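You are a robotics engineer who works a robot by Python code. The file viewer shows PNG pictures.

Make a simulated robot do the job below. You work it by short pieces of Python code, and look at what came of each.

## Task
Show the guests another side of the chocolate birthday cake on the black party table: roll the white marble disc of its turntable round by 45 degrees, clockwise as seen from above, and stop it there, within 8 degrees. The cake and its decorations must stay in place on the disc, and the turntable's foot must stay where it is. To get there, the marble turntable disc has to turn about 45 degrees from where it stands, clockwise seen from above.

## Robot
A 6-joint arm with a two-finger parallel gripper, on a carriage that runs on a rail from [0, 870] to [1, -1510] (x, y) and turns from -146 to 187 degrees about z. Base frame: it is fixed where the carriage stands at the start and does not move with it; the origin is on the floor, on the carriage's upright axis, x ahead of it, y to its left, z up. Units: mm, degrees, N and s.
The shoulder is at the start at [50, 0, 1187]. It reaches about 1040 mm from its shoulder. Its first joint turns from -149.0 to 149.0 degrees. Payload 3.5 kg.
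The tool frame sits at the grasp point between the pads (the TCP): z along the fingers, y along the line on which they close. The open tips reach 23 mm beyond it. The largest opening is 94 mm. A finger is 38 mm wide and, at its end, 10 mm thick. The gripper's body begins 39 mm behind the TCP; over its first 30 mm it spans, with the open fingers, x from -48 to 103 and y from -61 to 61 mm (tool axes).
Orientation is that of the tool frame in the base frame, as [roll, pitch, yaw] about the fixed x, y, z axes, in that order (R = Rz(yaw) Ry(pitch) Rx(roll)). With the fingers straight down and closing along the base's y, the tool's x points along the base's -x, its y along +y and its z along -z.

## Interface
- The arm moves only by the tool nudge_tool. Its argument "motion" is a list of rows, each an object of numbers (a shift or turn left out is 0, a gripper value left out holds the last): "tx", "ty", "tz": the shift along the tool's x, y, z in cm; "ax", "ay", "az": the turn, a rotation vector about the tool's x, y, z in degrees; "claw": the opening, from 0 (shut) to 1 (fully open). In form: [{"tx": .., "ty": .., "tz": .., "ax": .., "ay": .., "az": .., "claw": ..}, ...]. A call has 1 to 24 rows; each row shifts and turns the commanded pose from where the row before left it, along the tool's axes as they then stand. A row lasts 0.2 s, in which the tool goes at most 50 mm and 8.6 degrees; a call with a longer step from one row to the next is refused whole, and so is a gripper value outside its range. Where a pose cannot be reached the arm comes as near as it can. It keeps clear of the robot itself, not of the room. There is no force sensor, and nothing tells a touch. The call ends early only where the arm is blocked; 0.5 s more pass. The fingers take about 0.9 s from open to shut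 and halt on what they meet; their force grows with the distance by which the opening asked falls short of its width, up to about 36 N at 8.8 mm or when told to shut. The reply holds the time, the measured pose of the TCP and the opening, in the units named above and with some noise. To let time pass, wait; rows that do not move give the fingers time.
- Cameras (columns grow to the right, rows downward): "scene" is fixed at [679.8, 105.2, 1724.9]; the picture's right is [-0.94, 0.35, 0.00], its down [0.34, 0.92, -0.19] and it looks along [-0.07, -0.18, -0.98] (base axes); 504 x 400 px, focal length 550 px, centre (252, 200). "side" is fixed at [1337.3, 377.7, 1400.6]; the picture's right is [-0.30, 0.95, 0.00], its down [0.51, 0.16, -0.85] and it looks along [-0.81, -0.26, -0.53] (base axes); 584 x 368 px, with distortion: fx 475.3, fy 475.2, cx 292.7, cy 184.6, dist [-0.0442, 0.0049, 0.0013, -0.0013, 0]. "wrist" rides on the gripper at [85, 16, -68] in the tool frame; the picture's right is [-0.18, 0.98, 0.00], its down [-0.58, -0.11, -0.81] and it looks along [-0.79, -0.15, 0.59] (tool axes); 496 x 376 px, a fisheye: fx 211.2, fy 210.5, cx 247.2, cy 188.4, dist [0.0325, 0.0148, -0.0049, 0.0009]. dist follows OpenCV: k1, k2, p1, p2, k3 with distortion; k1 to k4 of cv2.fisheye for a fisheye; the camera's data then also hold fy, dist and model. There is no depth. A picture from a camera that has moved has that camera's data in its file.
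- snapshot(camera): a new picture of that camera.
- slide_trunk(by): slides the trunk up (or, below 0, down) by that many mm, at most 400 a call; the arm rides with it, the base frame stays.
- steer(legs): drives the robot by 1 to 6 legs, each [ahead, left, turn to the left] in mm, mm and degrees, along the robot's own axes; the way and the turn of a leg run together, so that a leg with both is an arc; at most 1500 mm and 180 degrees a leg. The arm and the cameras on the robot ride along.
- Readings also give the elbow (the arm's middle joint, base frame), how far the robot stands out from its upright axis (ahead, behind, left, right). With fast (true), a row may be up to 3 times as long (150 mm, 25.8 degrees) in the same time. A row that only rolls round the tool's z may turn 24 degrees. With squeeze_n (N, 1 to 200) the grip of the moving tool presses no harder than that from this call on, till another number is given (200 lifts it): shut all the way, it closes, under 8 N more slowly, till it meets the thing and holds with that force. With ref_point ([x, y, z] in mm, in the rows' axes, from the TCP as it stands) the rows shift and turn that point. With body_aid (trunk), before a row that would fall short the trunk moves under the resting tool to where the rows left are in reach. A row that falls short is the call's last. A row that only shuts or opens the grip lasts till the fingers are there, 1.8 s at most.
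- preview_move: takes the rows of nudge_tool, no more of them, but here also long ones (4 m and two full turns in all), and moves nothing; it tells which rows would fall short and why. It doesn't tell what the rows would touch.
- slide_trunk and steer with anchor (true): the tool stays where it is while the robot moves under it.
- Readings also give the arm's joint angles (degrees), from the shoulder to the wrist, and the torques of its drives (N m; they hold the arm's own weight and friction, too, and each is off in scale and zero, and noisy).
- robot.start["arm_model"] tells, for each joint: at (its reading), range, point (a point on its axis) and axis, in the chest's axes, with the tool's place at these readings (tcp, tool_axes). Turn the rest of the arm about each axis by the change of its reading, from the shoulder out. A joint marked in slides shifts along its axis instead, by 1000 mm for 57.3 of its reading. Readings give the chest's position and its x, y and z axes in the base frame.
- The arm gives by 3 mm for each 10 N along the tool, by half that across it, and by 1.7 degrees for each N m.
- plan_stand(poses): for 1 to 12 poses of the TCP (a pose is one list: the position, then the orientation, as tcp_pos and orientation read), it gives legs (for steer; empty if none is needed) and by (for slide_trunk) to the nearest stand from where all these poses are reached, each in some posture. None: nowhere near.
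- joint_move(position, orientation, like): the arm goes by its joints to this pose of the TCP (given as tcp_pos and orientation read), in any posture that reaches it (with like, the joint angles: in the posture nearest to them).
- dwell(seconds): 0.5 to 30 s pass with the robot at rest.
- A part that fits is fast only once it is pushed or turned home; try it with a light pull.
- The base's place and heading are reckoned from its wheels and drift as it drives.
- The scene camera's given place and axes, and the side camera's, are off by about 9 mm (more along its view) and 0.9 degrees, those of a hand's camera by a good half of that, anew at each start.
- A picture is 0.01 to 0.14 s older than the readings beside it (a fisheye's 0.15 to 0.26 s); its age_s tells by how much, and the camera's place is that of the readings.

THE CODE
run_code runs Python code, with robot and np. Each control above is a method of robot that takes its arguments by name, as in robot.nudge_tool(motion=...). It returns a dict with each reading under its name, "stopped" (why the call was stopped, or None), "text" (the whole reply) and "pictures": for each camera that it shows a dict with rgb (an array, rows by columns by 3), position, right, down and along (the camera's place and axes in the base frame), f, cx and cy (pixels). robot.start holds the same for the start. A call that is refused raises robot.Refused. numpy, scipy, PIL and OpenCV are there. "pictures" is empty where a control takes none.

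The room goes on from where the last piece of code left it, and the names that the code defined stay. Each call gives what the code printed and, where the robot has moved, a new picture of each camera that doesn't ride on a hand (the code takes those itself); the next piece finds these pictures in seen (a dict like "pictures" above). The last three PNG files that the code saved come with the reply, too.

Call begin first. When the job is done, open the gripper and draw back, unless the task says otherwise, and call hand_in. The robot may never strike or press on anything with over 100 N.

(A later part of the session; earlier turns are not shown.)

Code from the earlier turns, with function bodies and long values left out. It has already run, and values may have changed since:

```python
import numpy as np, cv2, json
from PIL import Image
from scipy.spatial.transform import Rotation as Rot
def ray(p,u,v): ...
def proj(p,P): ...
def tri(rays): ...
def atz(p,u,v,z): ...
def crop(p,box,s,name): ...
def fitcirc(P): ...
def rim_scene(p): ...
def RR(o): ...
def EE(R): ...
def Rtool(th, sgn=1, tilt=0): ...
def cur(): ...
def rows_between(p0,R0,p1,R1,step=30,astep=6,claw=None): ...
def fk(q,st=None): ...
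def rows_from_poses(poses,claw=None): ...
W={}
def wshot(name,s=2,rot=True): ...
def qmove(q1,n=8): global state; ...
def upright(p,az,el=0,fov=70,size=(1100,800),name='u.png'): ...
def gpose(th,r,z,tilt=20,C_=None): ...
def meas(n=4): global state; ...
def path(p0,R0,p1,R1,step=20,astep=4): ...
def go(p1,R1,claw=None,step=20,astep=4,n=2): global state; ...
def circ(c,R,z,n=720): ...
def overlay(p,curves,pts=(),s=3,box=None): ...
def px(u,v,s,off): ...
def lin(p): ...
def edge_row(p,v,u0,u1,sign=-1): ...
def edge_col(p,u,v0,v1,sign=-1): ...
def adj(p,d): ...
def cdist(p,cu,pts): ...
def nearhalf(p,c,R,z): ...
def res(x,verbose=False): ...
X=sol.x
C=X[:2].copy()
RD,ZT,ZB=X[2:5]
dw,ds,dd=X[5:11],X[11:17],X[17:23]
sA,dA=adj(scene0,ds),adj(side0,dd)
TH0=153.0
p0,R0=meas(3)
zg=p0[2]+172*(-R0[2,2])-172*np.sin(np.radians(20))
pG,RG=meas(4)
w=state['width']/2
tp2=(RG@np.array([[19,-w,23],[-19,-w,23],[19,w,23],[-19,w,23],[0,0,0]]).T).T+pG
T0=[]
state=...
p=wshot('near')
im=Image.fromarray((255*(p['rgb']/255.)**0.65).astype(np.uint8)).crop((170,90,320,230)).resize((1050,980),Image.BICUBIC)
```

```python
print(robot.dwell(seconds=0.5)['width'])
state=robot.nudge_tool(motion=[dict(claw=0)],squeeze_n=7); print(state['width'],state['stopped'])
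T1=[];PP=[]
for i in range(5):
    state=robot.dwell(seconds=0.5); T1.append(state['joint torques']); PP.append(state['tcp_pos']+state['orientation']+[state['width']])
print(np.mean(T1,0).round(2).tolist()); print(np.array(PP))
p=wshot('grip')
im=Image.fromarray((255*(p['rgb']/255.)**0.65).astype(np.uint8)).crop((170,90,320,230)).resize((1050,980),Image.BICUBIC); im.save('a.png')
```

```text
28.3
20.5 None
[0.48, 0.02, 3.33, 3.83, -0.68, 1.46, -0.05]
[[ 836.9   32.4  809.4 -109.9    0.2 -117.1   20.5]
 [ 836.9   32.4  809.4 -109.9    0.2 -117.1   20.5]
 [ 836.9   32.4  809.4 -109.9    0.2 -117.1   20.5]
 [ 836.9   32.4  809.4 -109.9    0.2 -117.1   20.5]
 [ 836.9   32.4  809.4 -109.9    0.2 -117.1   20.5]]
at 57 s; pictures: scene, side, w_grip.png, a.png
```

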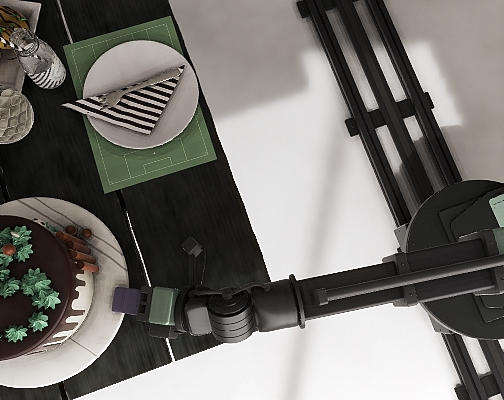

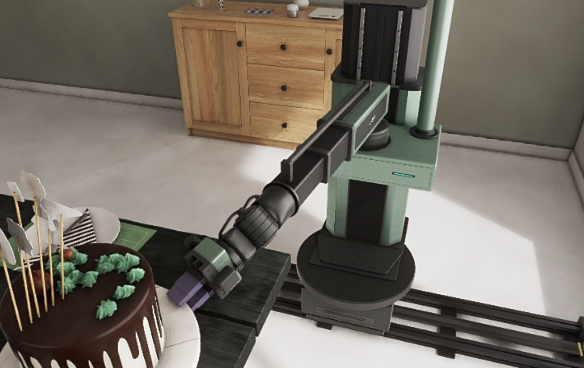

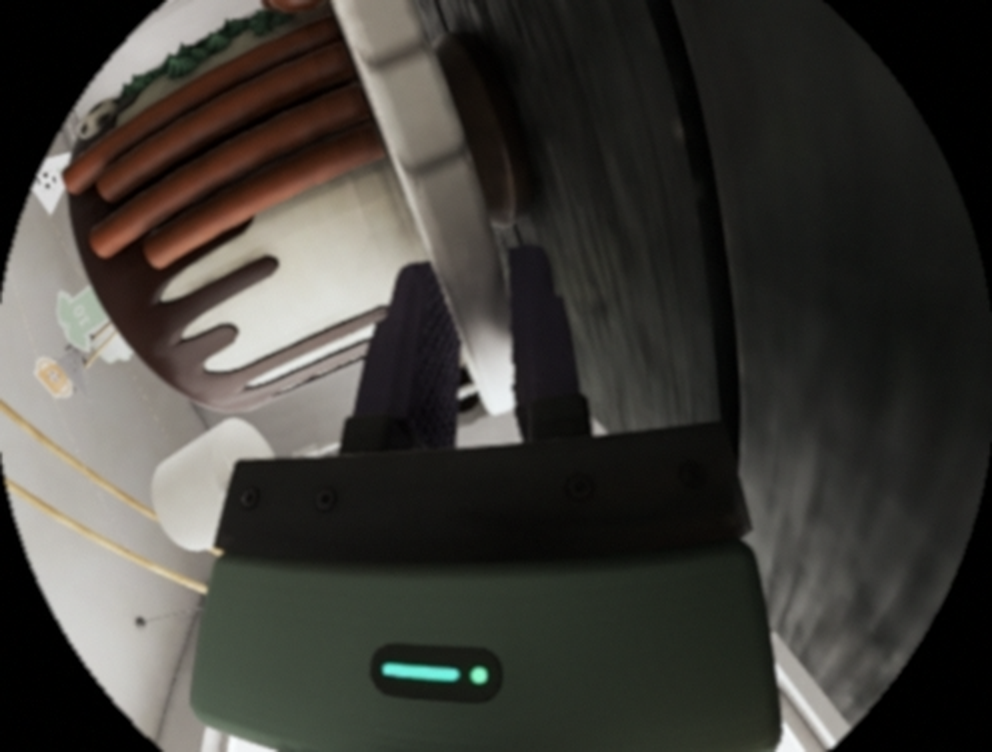

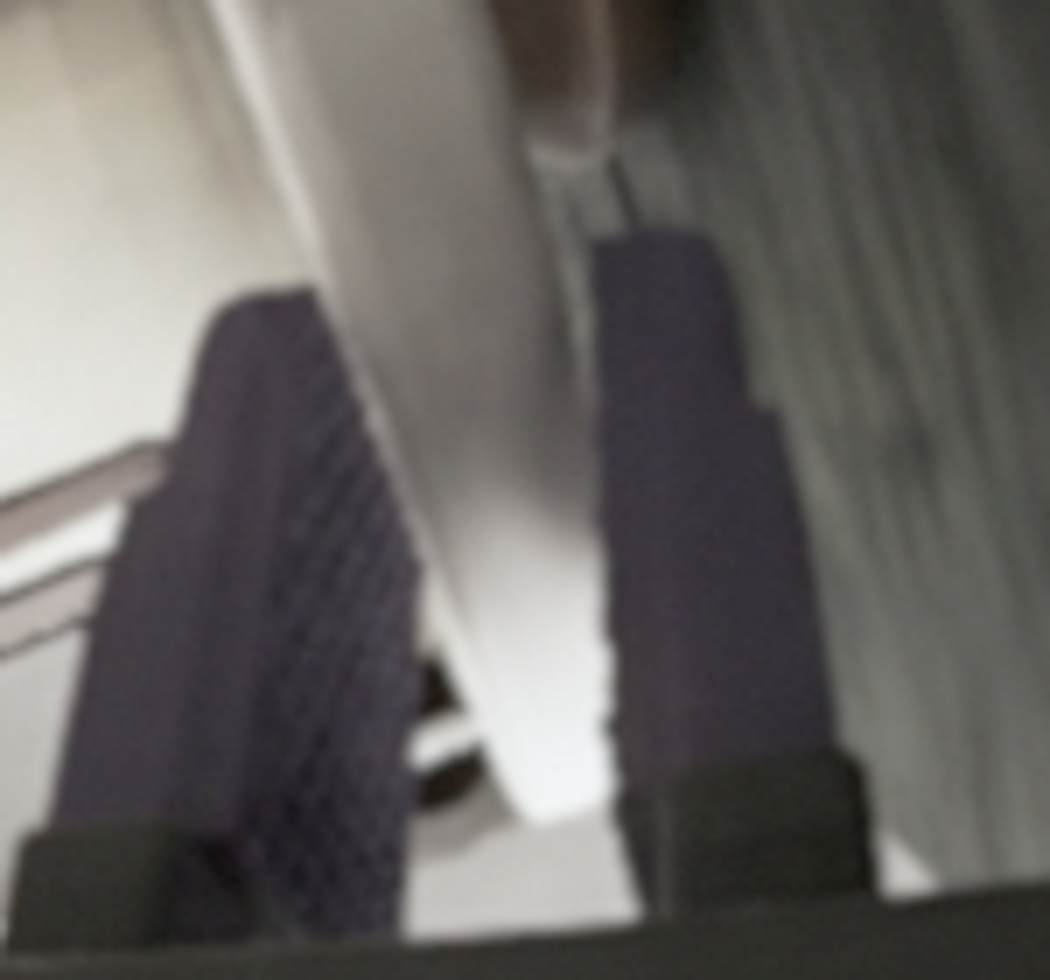

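```python
def tq(n=3):
    global state
    T=[]
    for i in range(n):
        state=robot.dwell(seconds=0.5); T.append(state['joint torques'])
    print(np.mean(T,0).round(2).tolist(),state['tcp_pos'],state['orientation'],state['width'])
state=robot.slide_trunk(by=-0.7); print(state['stopped']); tq(4)
```

```text
None
[0.27, 0.02, 1.04, 1.87, -0.5, 1.08, -0.02] [836.9, 32.4, 809.4] [-109.9, 0.2, -117.1] 20.6
at 60 s; pictures: scene, side
```

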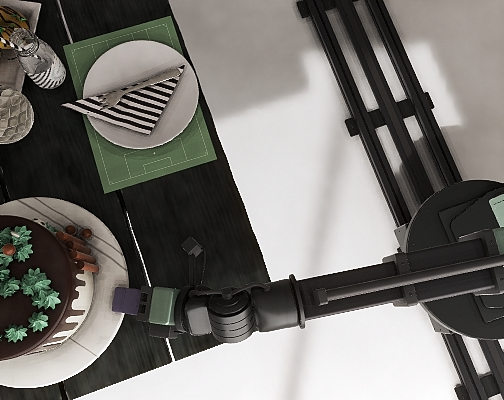

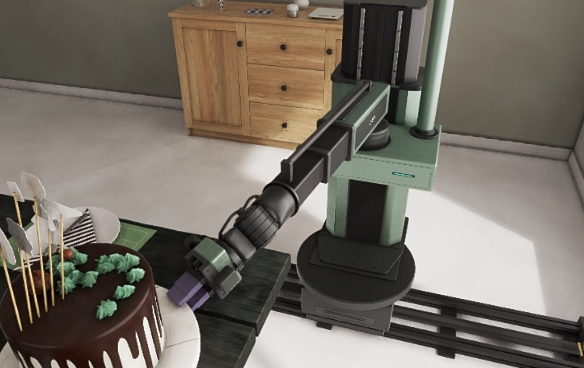

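```python
state=robot.slide_trunk(by=-0.6); tq(3)
pG,RG=meas(2)
def arc_rows(dths,p=None,R=None):
    p=pG if p is None else p; R=RG if R is None else R
    c3=np.r_[C,0]; poses=[]
    for a in np.r_[0,np.cumsum(dths)]:
        Z=Rot.from_euler('z',a,degrees=True).as_matrix(); poses.append((c3+Z@(p-c3),Z@R))
    return rows_from_poses(poses)
pv=robot.preview_move(motion=arc_rows([-45/24]*24))['text']; print(pv)
def disc_angle(p,ref=None,rr=(108,146),cover=None):
    # polar unwrapping of the disc top in the scene picture
    a=np.arange(0,360,0.25); r=np.arange(rr[0],rr[1],0.5); A,Rr=np.meshgrid(np.radians(a),r)
    P=np.stack([C[0]+Rr*np.cos(A),C[1]+Rr*np.sin(A),np.full_like(A,ZT)],-1)
    uv=proj(adj(p,ds),P.reshape(-1,3)).reshape(*A.shape,2).astype(np.float32)
    return cv2.remap(p['rgb'],uv[...,0],uv[...,1],cv2.INTER_CUBIC)
if 'every row is in reach' in pv:
    state=robot.nudge_tool(motion=arc_rows([-0.4,-0.7]+[-1.0]*8+[-0.6,-0.3])); print(state['stopped']); tq(2)
    p=wshot('r10')
    s=robot.snapshot(camera='scene')['pictures']['scene']
    Image.fromarray(np.vstack([disc_angle(scene0,rr=(90,156)),disc_angle(s,rr=(90,156))])[:,160:1120]).save('a.png')
```

```text
[-0.02, 0.03, -0.25, -0.41, -0.07, 0.21, 0.0] [836.8, 32.5, 809.2] [-109.5, 0.0, -117.0] 20.4
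every row is in reach
None
[0.67, 0.02, 1.5, 1.71, -0.1, 0.02, -0.06] [849.9, 56.5, 810.1] [-109.6, 0.1, -127.2] 20.3
at 67 s; pictures: scene, side, w_r10.png, a.png
```

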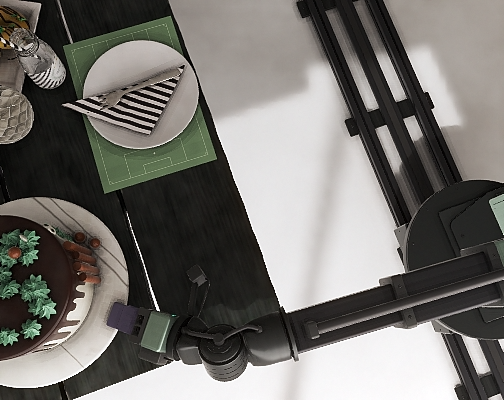

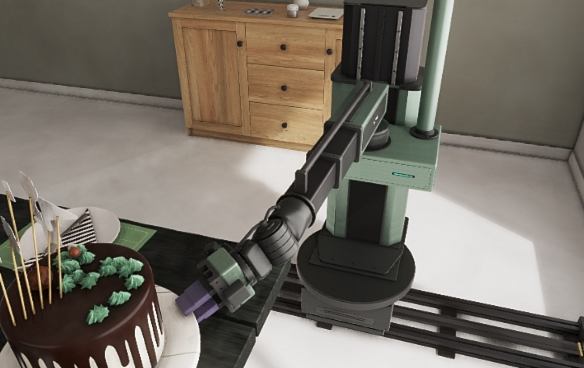

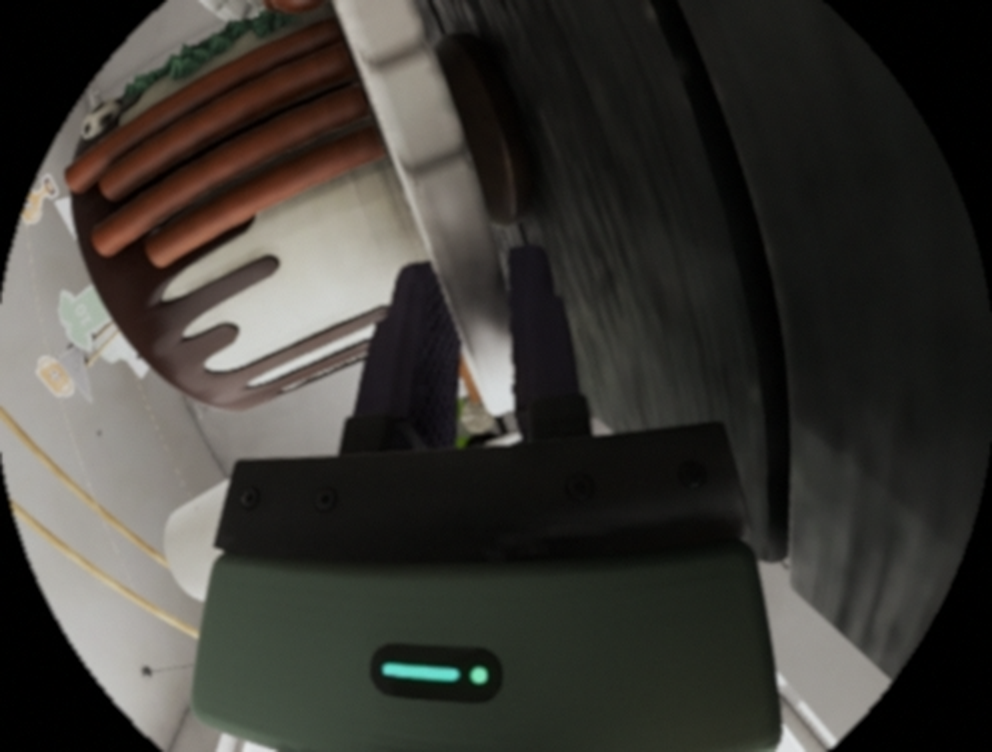

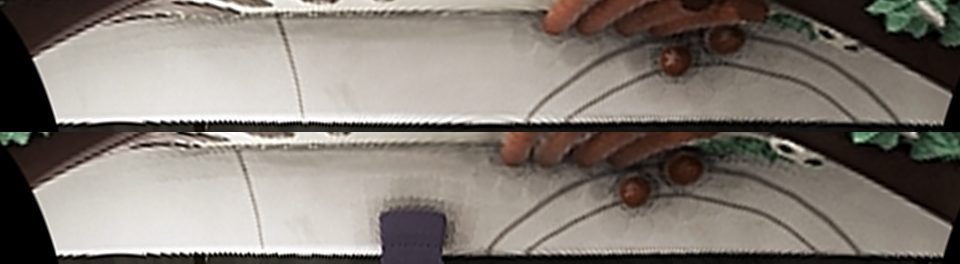

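```python
state=robot.slide_trunk(by=0.3); tq(2)
rows=arc_rows([-0.4,-0.7]+[-1.0]*15+[-0.6,-0.3])
pv=robot.preview_move(motion=rows)['text']; print(pv)
if 'every row is in reach' in pv:
    state=robot.nudge_tool(motion=rows); print(state['stopped']); tq(3)
    p=wshot('r27')
    s=robot.snapshot(camera='scene')['pictures']['scene']
    Image.fromarray(np.vstack([disc_angle(scene0,rr=(90,156)),disc_angle(s,rr=(90,156))])[:,160:1120]).save('a.png')
    print(np.linalg.norm(np.array(state['tcp_pos'][:2])-C))
```

```text
[0.66, 0.03, 1.54, 1.74, -0.11, 0.04, -0.06] [849.9, 56.5, 810.1] [-109.6, 0.1, -127.2] 20.3
every row is in reach
None
[2.12, 0.03, 3.07, 3.53, -1.46, 0.42, -0.15] [884.8, 90.4, 808.4] [-110.1, 0.0, -144.3] 20.4
162.31613190396544
at 74 s; pictures: scene, side, w_r27.png, a.png
```

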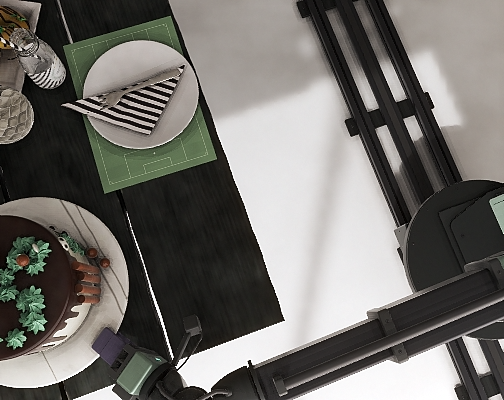

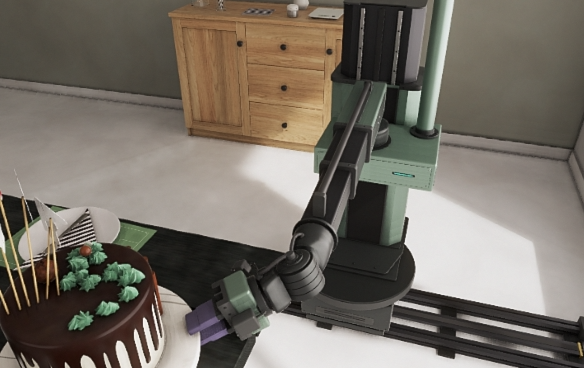

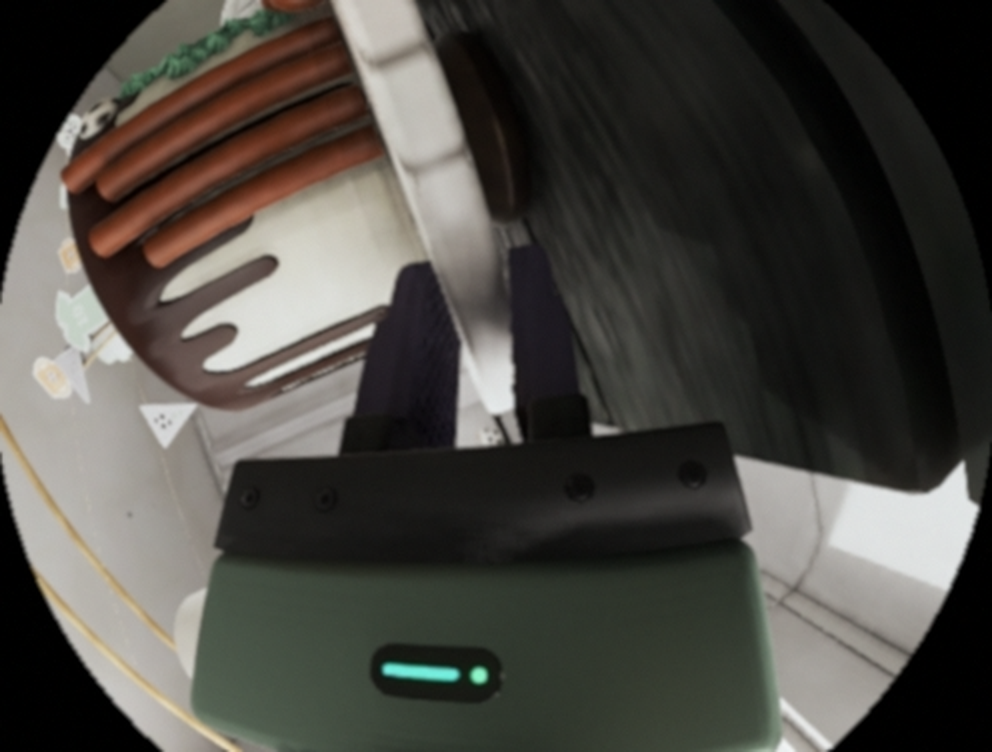

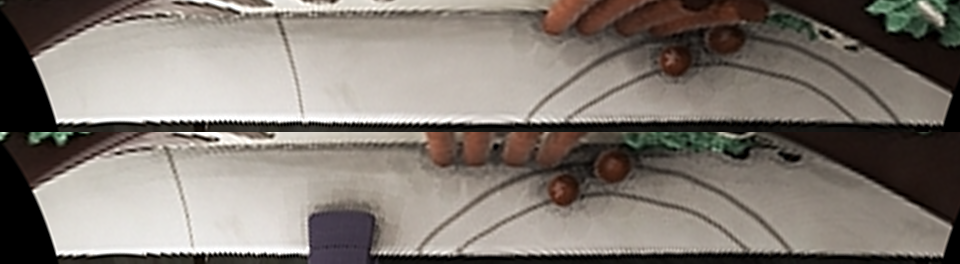

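```python
state=robot.slide_trunk(by=-0.6); tq(2)
rows=arc_rows([-0.4,-0.7]+[-1.0]*16+[-0.5,-0.2])
pv=robot.preview_move(motion=rows)['text']; print(pv)
if 'every row is in reach' in pv:
    state=robot.nudge_tool(motion=rows); print(state['stopped']); tq(3)
    p=wshot('r45')
    s=robot.snapshot(camera='scene')['pictures']['scene']
    Image.fromarray(np.vstack([disc_angle(scene0,rr=(90,156)),disc_angle(s,rr=(90,156))])[:,160:1120]).save('a.png')
    print(np.linalg.norm(np.array(state['tcp_pos'][:2])-C))
def turn_of(s):
    a=disc_angle(scene0,rr=(112,147)).astype(np.float32).mean(2); b=disc_angle(s,rr=(112,147)).astype(np.float32).mean(2)
    hp=lambda x:x-cv2.GaussianBlur(x,(0,0),6)
    t=hp(a)[:,670:1060]; m=cv2.matchTemplate(hp(b),t,cv2.TM_CCOEFF_NORMED)[0]; i=m.argmax(); return (i-670)/4,m[i]
print(turn_of(s))
```

```text
[1.02, 0.03, 2.71, 2.93, -0.5, 0.24, -0.18] [884.9, 90.5, 808.2] [-109.5, -0.1, -144.3] 20.3
every row is in reach
None
[1.0, 0.03, 1.2, 1.38, -0.47, 0.13, -0.17] [928.8, 112.8, 810.2] [-109.5, -0.1, -162.0] 20.3
162.01418968365812
(np.float64(-45.0), np.float32(0.34961706))
at 81 s; pictures: scene, side, w_r45.png, a.png
```

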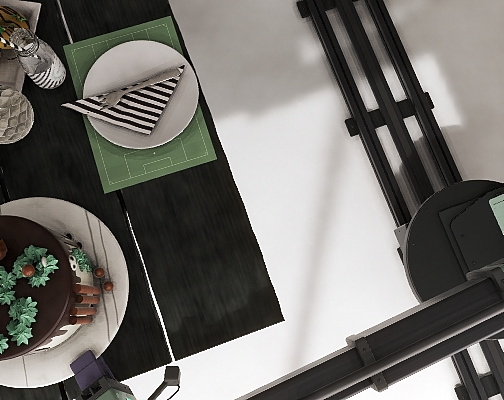

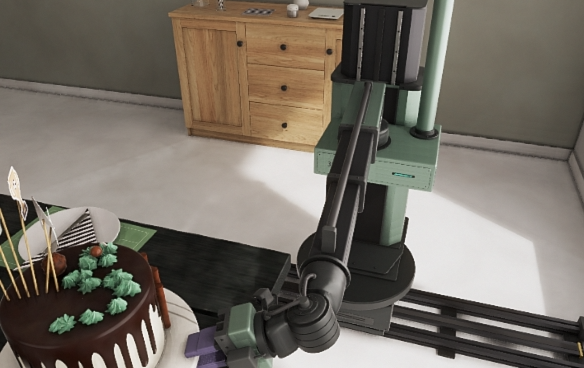

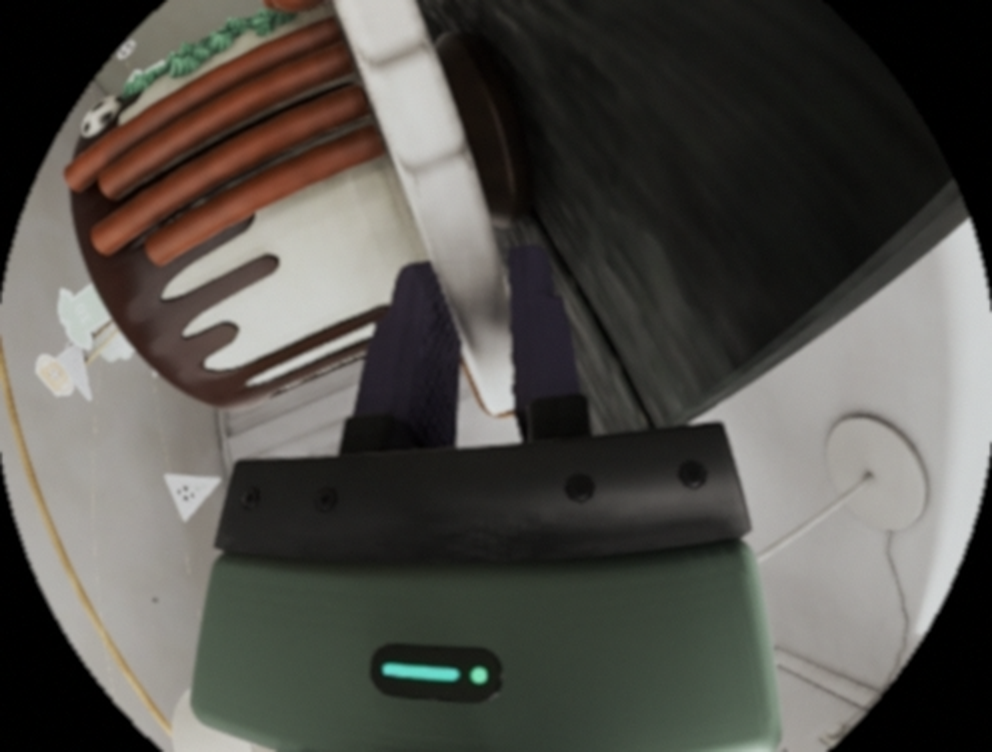

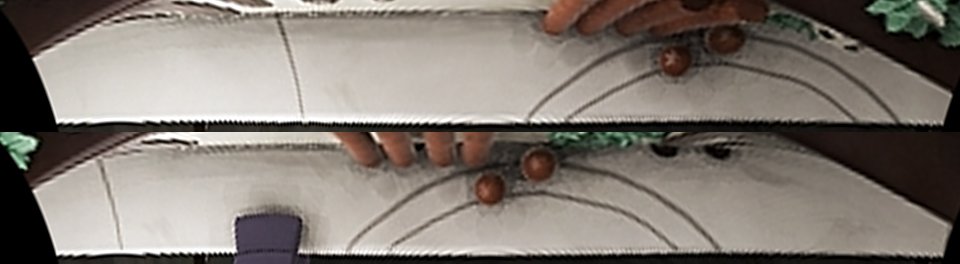

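```python
state=robot.nudge_tool(motion=[dict(claw=0.53)],squeeze_n=200); tq(3)
if state['width']>45:
    p0,R0=meas(2)
    out=np.r_[np.cos(np.radians(108)),np.sin(np.radians(108)),0]
    rows=rows_from_poses([(p0+out*d,R0) for d in np.linspace(0,100,13)])
    pv=robot.preview_move(motion=rows)['text']; print(pv)
    if 'every row is in reach' in pv:
        state=robot.nudge_tool(motion=rows); print(state['stopped']); tq(2)
p=wshot('out')
```

```text
[0.14, 0.02, -0.12, 0.08, -0.86, 0.07, -0.02] [930.9, 113.5, 808.4] [-109.7, -0.6, -162.1] 50.0
every row is in reach
None
[0.18, 0.02, 0.07, -0.28, -0.88, 0.03, -0.02] [897.3, 208.3, 808.8] [-109.7, -0.6, -162.1] 50.0
at 88 s; pictures: scene, side, w_out.png
```

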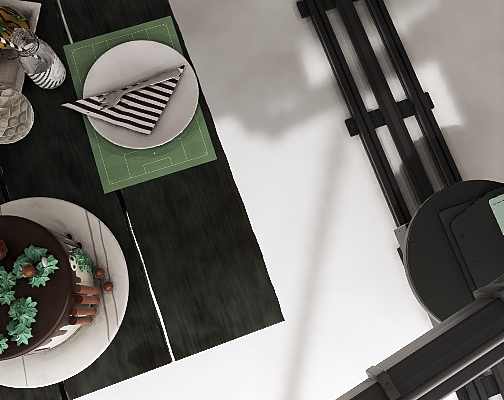

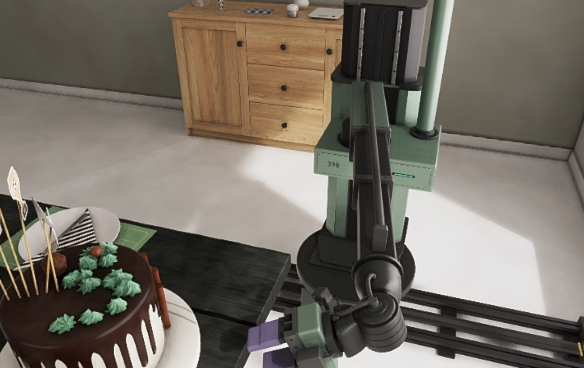

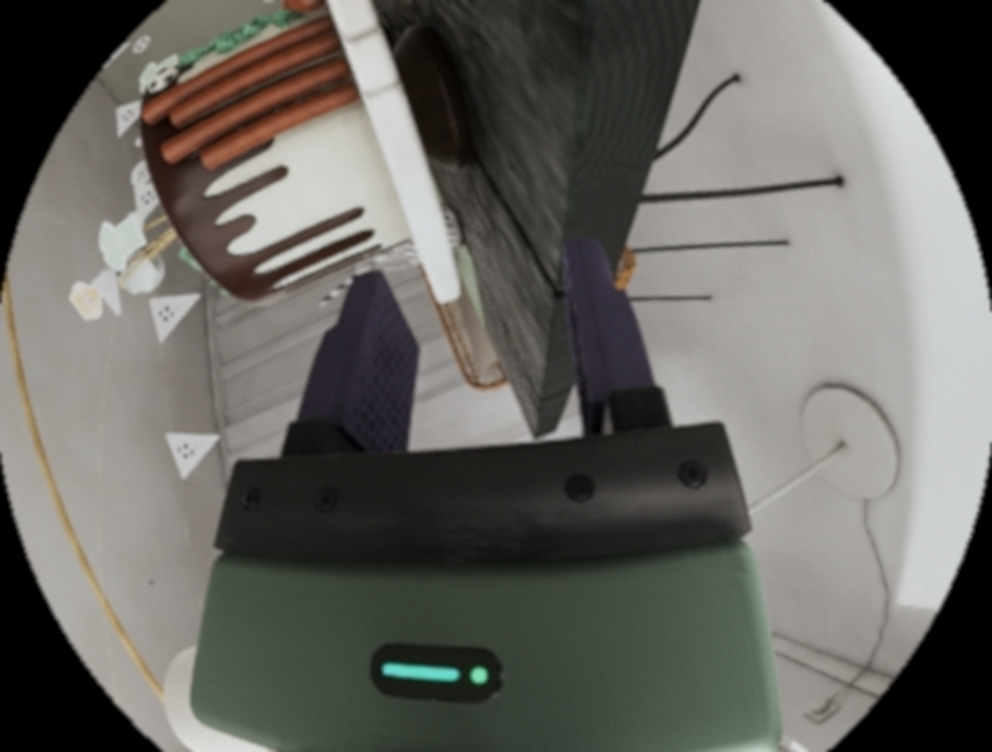

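```python
state=robot.slide_trunk(by=220); print(state['tcp_pos'],state['stopped'])
state=robot.nudge_tool(motion=[dict(claw=1.0)]); 
state=robot.dwell(seconds=3); print(state['tcp_pos'],state['width'])
s=robot.snapshot(camera='scene')['pictures']['scene']; sd=robot.snapshot(camera='side')['pictures']['side']
print('turn',turn_of(s))
for nm,pp in (('before',scene0),('after',s)):
    P=np.array([atz(adj(pp,ds),u,v,ZT) for u,v in rim_scene(pp)]); print(nm,fitcirc(P))
Image.fromarray(np.vstack([disc_angle(scene0,rr=(90,156))[:,340:1120],disc_angle(s,rr=(90,156))[:,160:940]])).resize((1170,396)).save('a.png')
Image.fromarray(np.hstack([scene0['rgb'][:,:300],s['rgb'][:,:300]])).resize((1200,800),Image.LANCZOS).save('b.png')
Image.fromarray(np.hstack([side0['rgb'][150:,:220],sd['rgb'][150:,:220]])).resize((1320,654),Image.LANCZOS).save('c.png')
```

```text
[898.0, 207.5, 1027.9] None
[897.9, 207.5, 1027.8] 94.0
turn (np.float64(-45.25), np.float32(0.35623738))
before (array([980.4, -40.7]), np.float64(150.92938024311735), np.float64(0.511999756595295))
after (array([980.4, -40.7]), np.float64(150.93180522593946), np.float64(0.5032848605040693))
at 95 s; pictures: scene, side, a.png, b.png, c.png
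```

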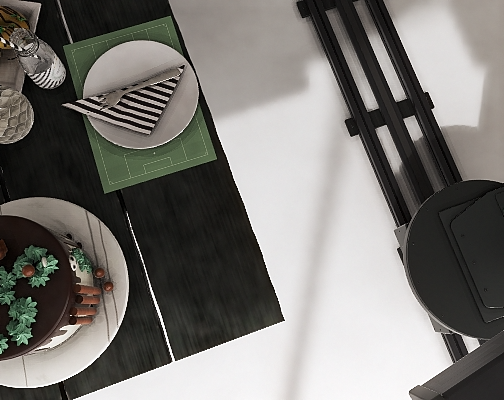

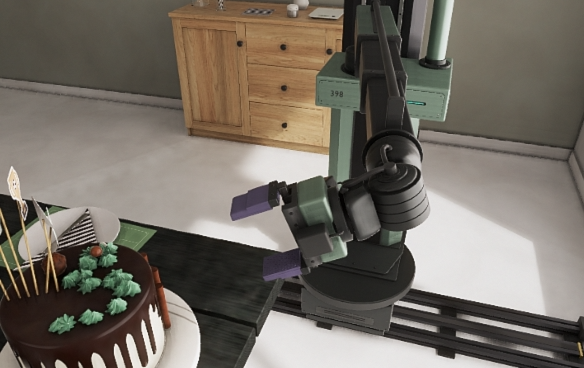

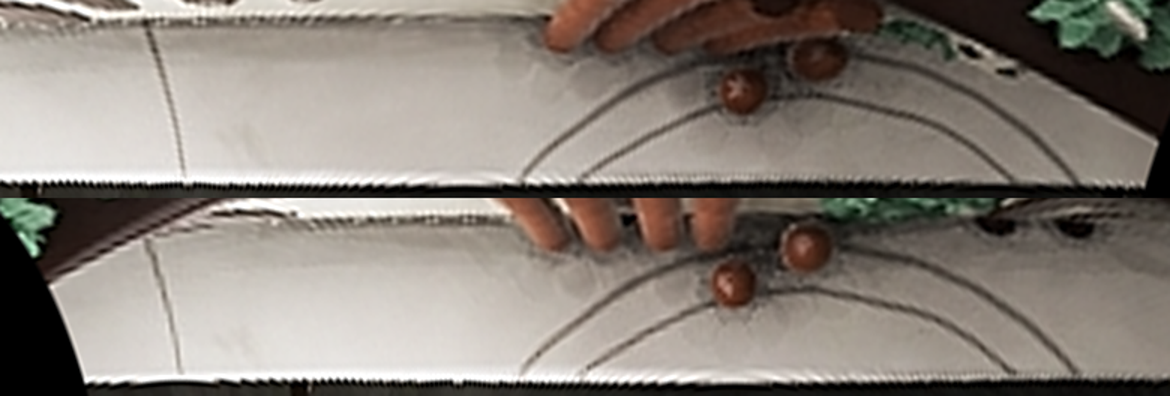

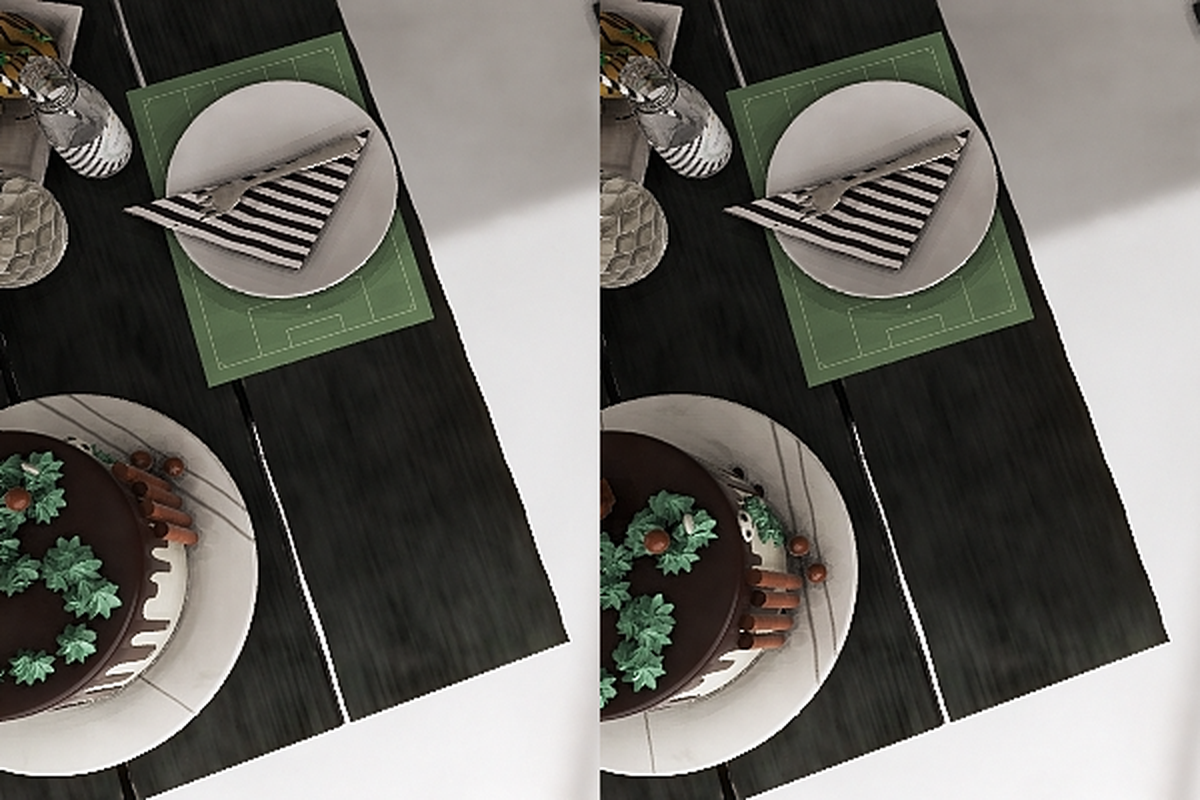

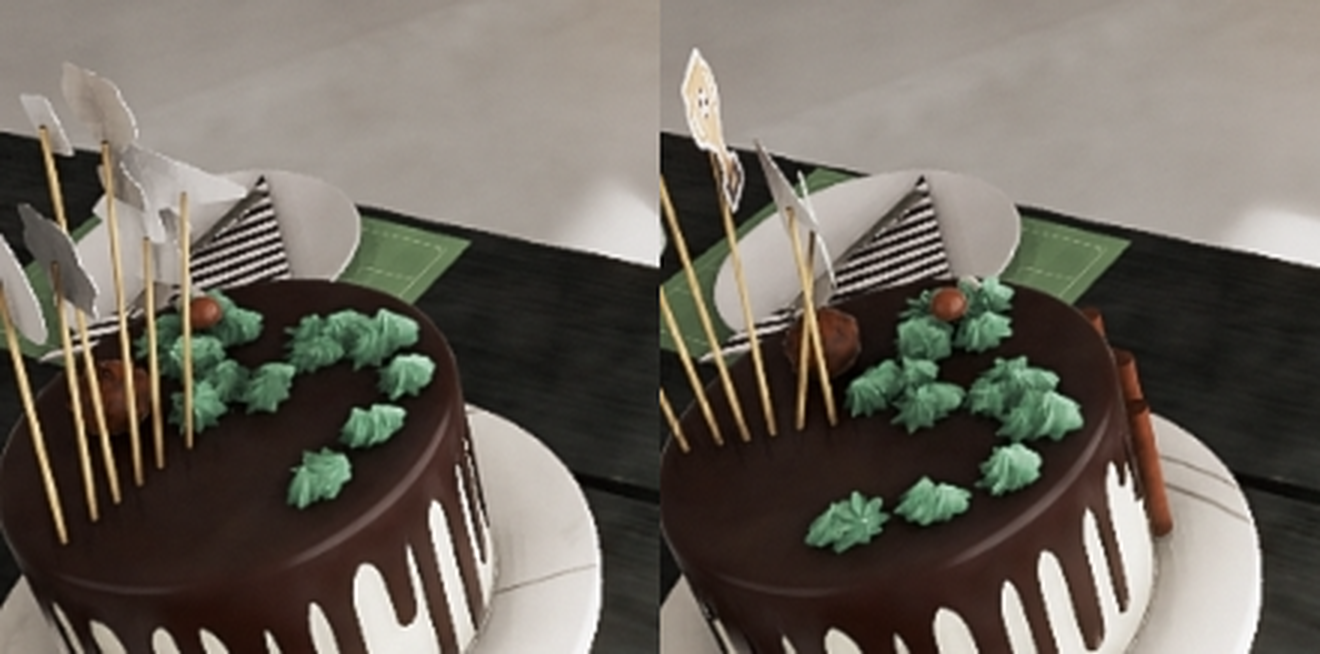

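Request:
hand_in()

```text
Handed in.
```

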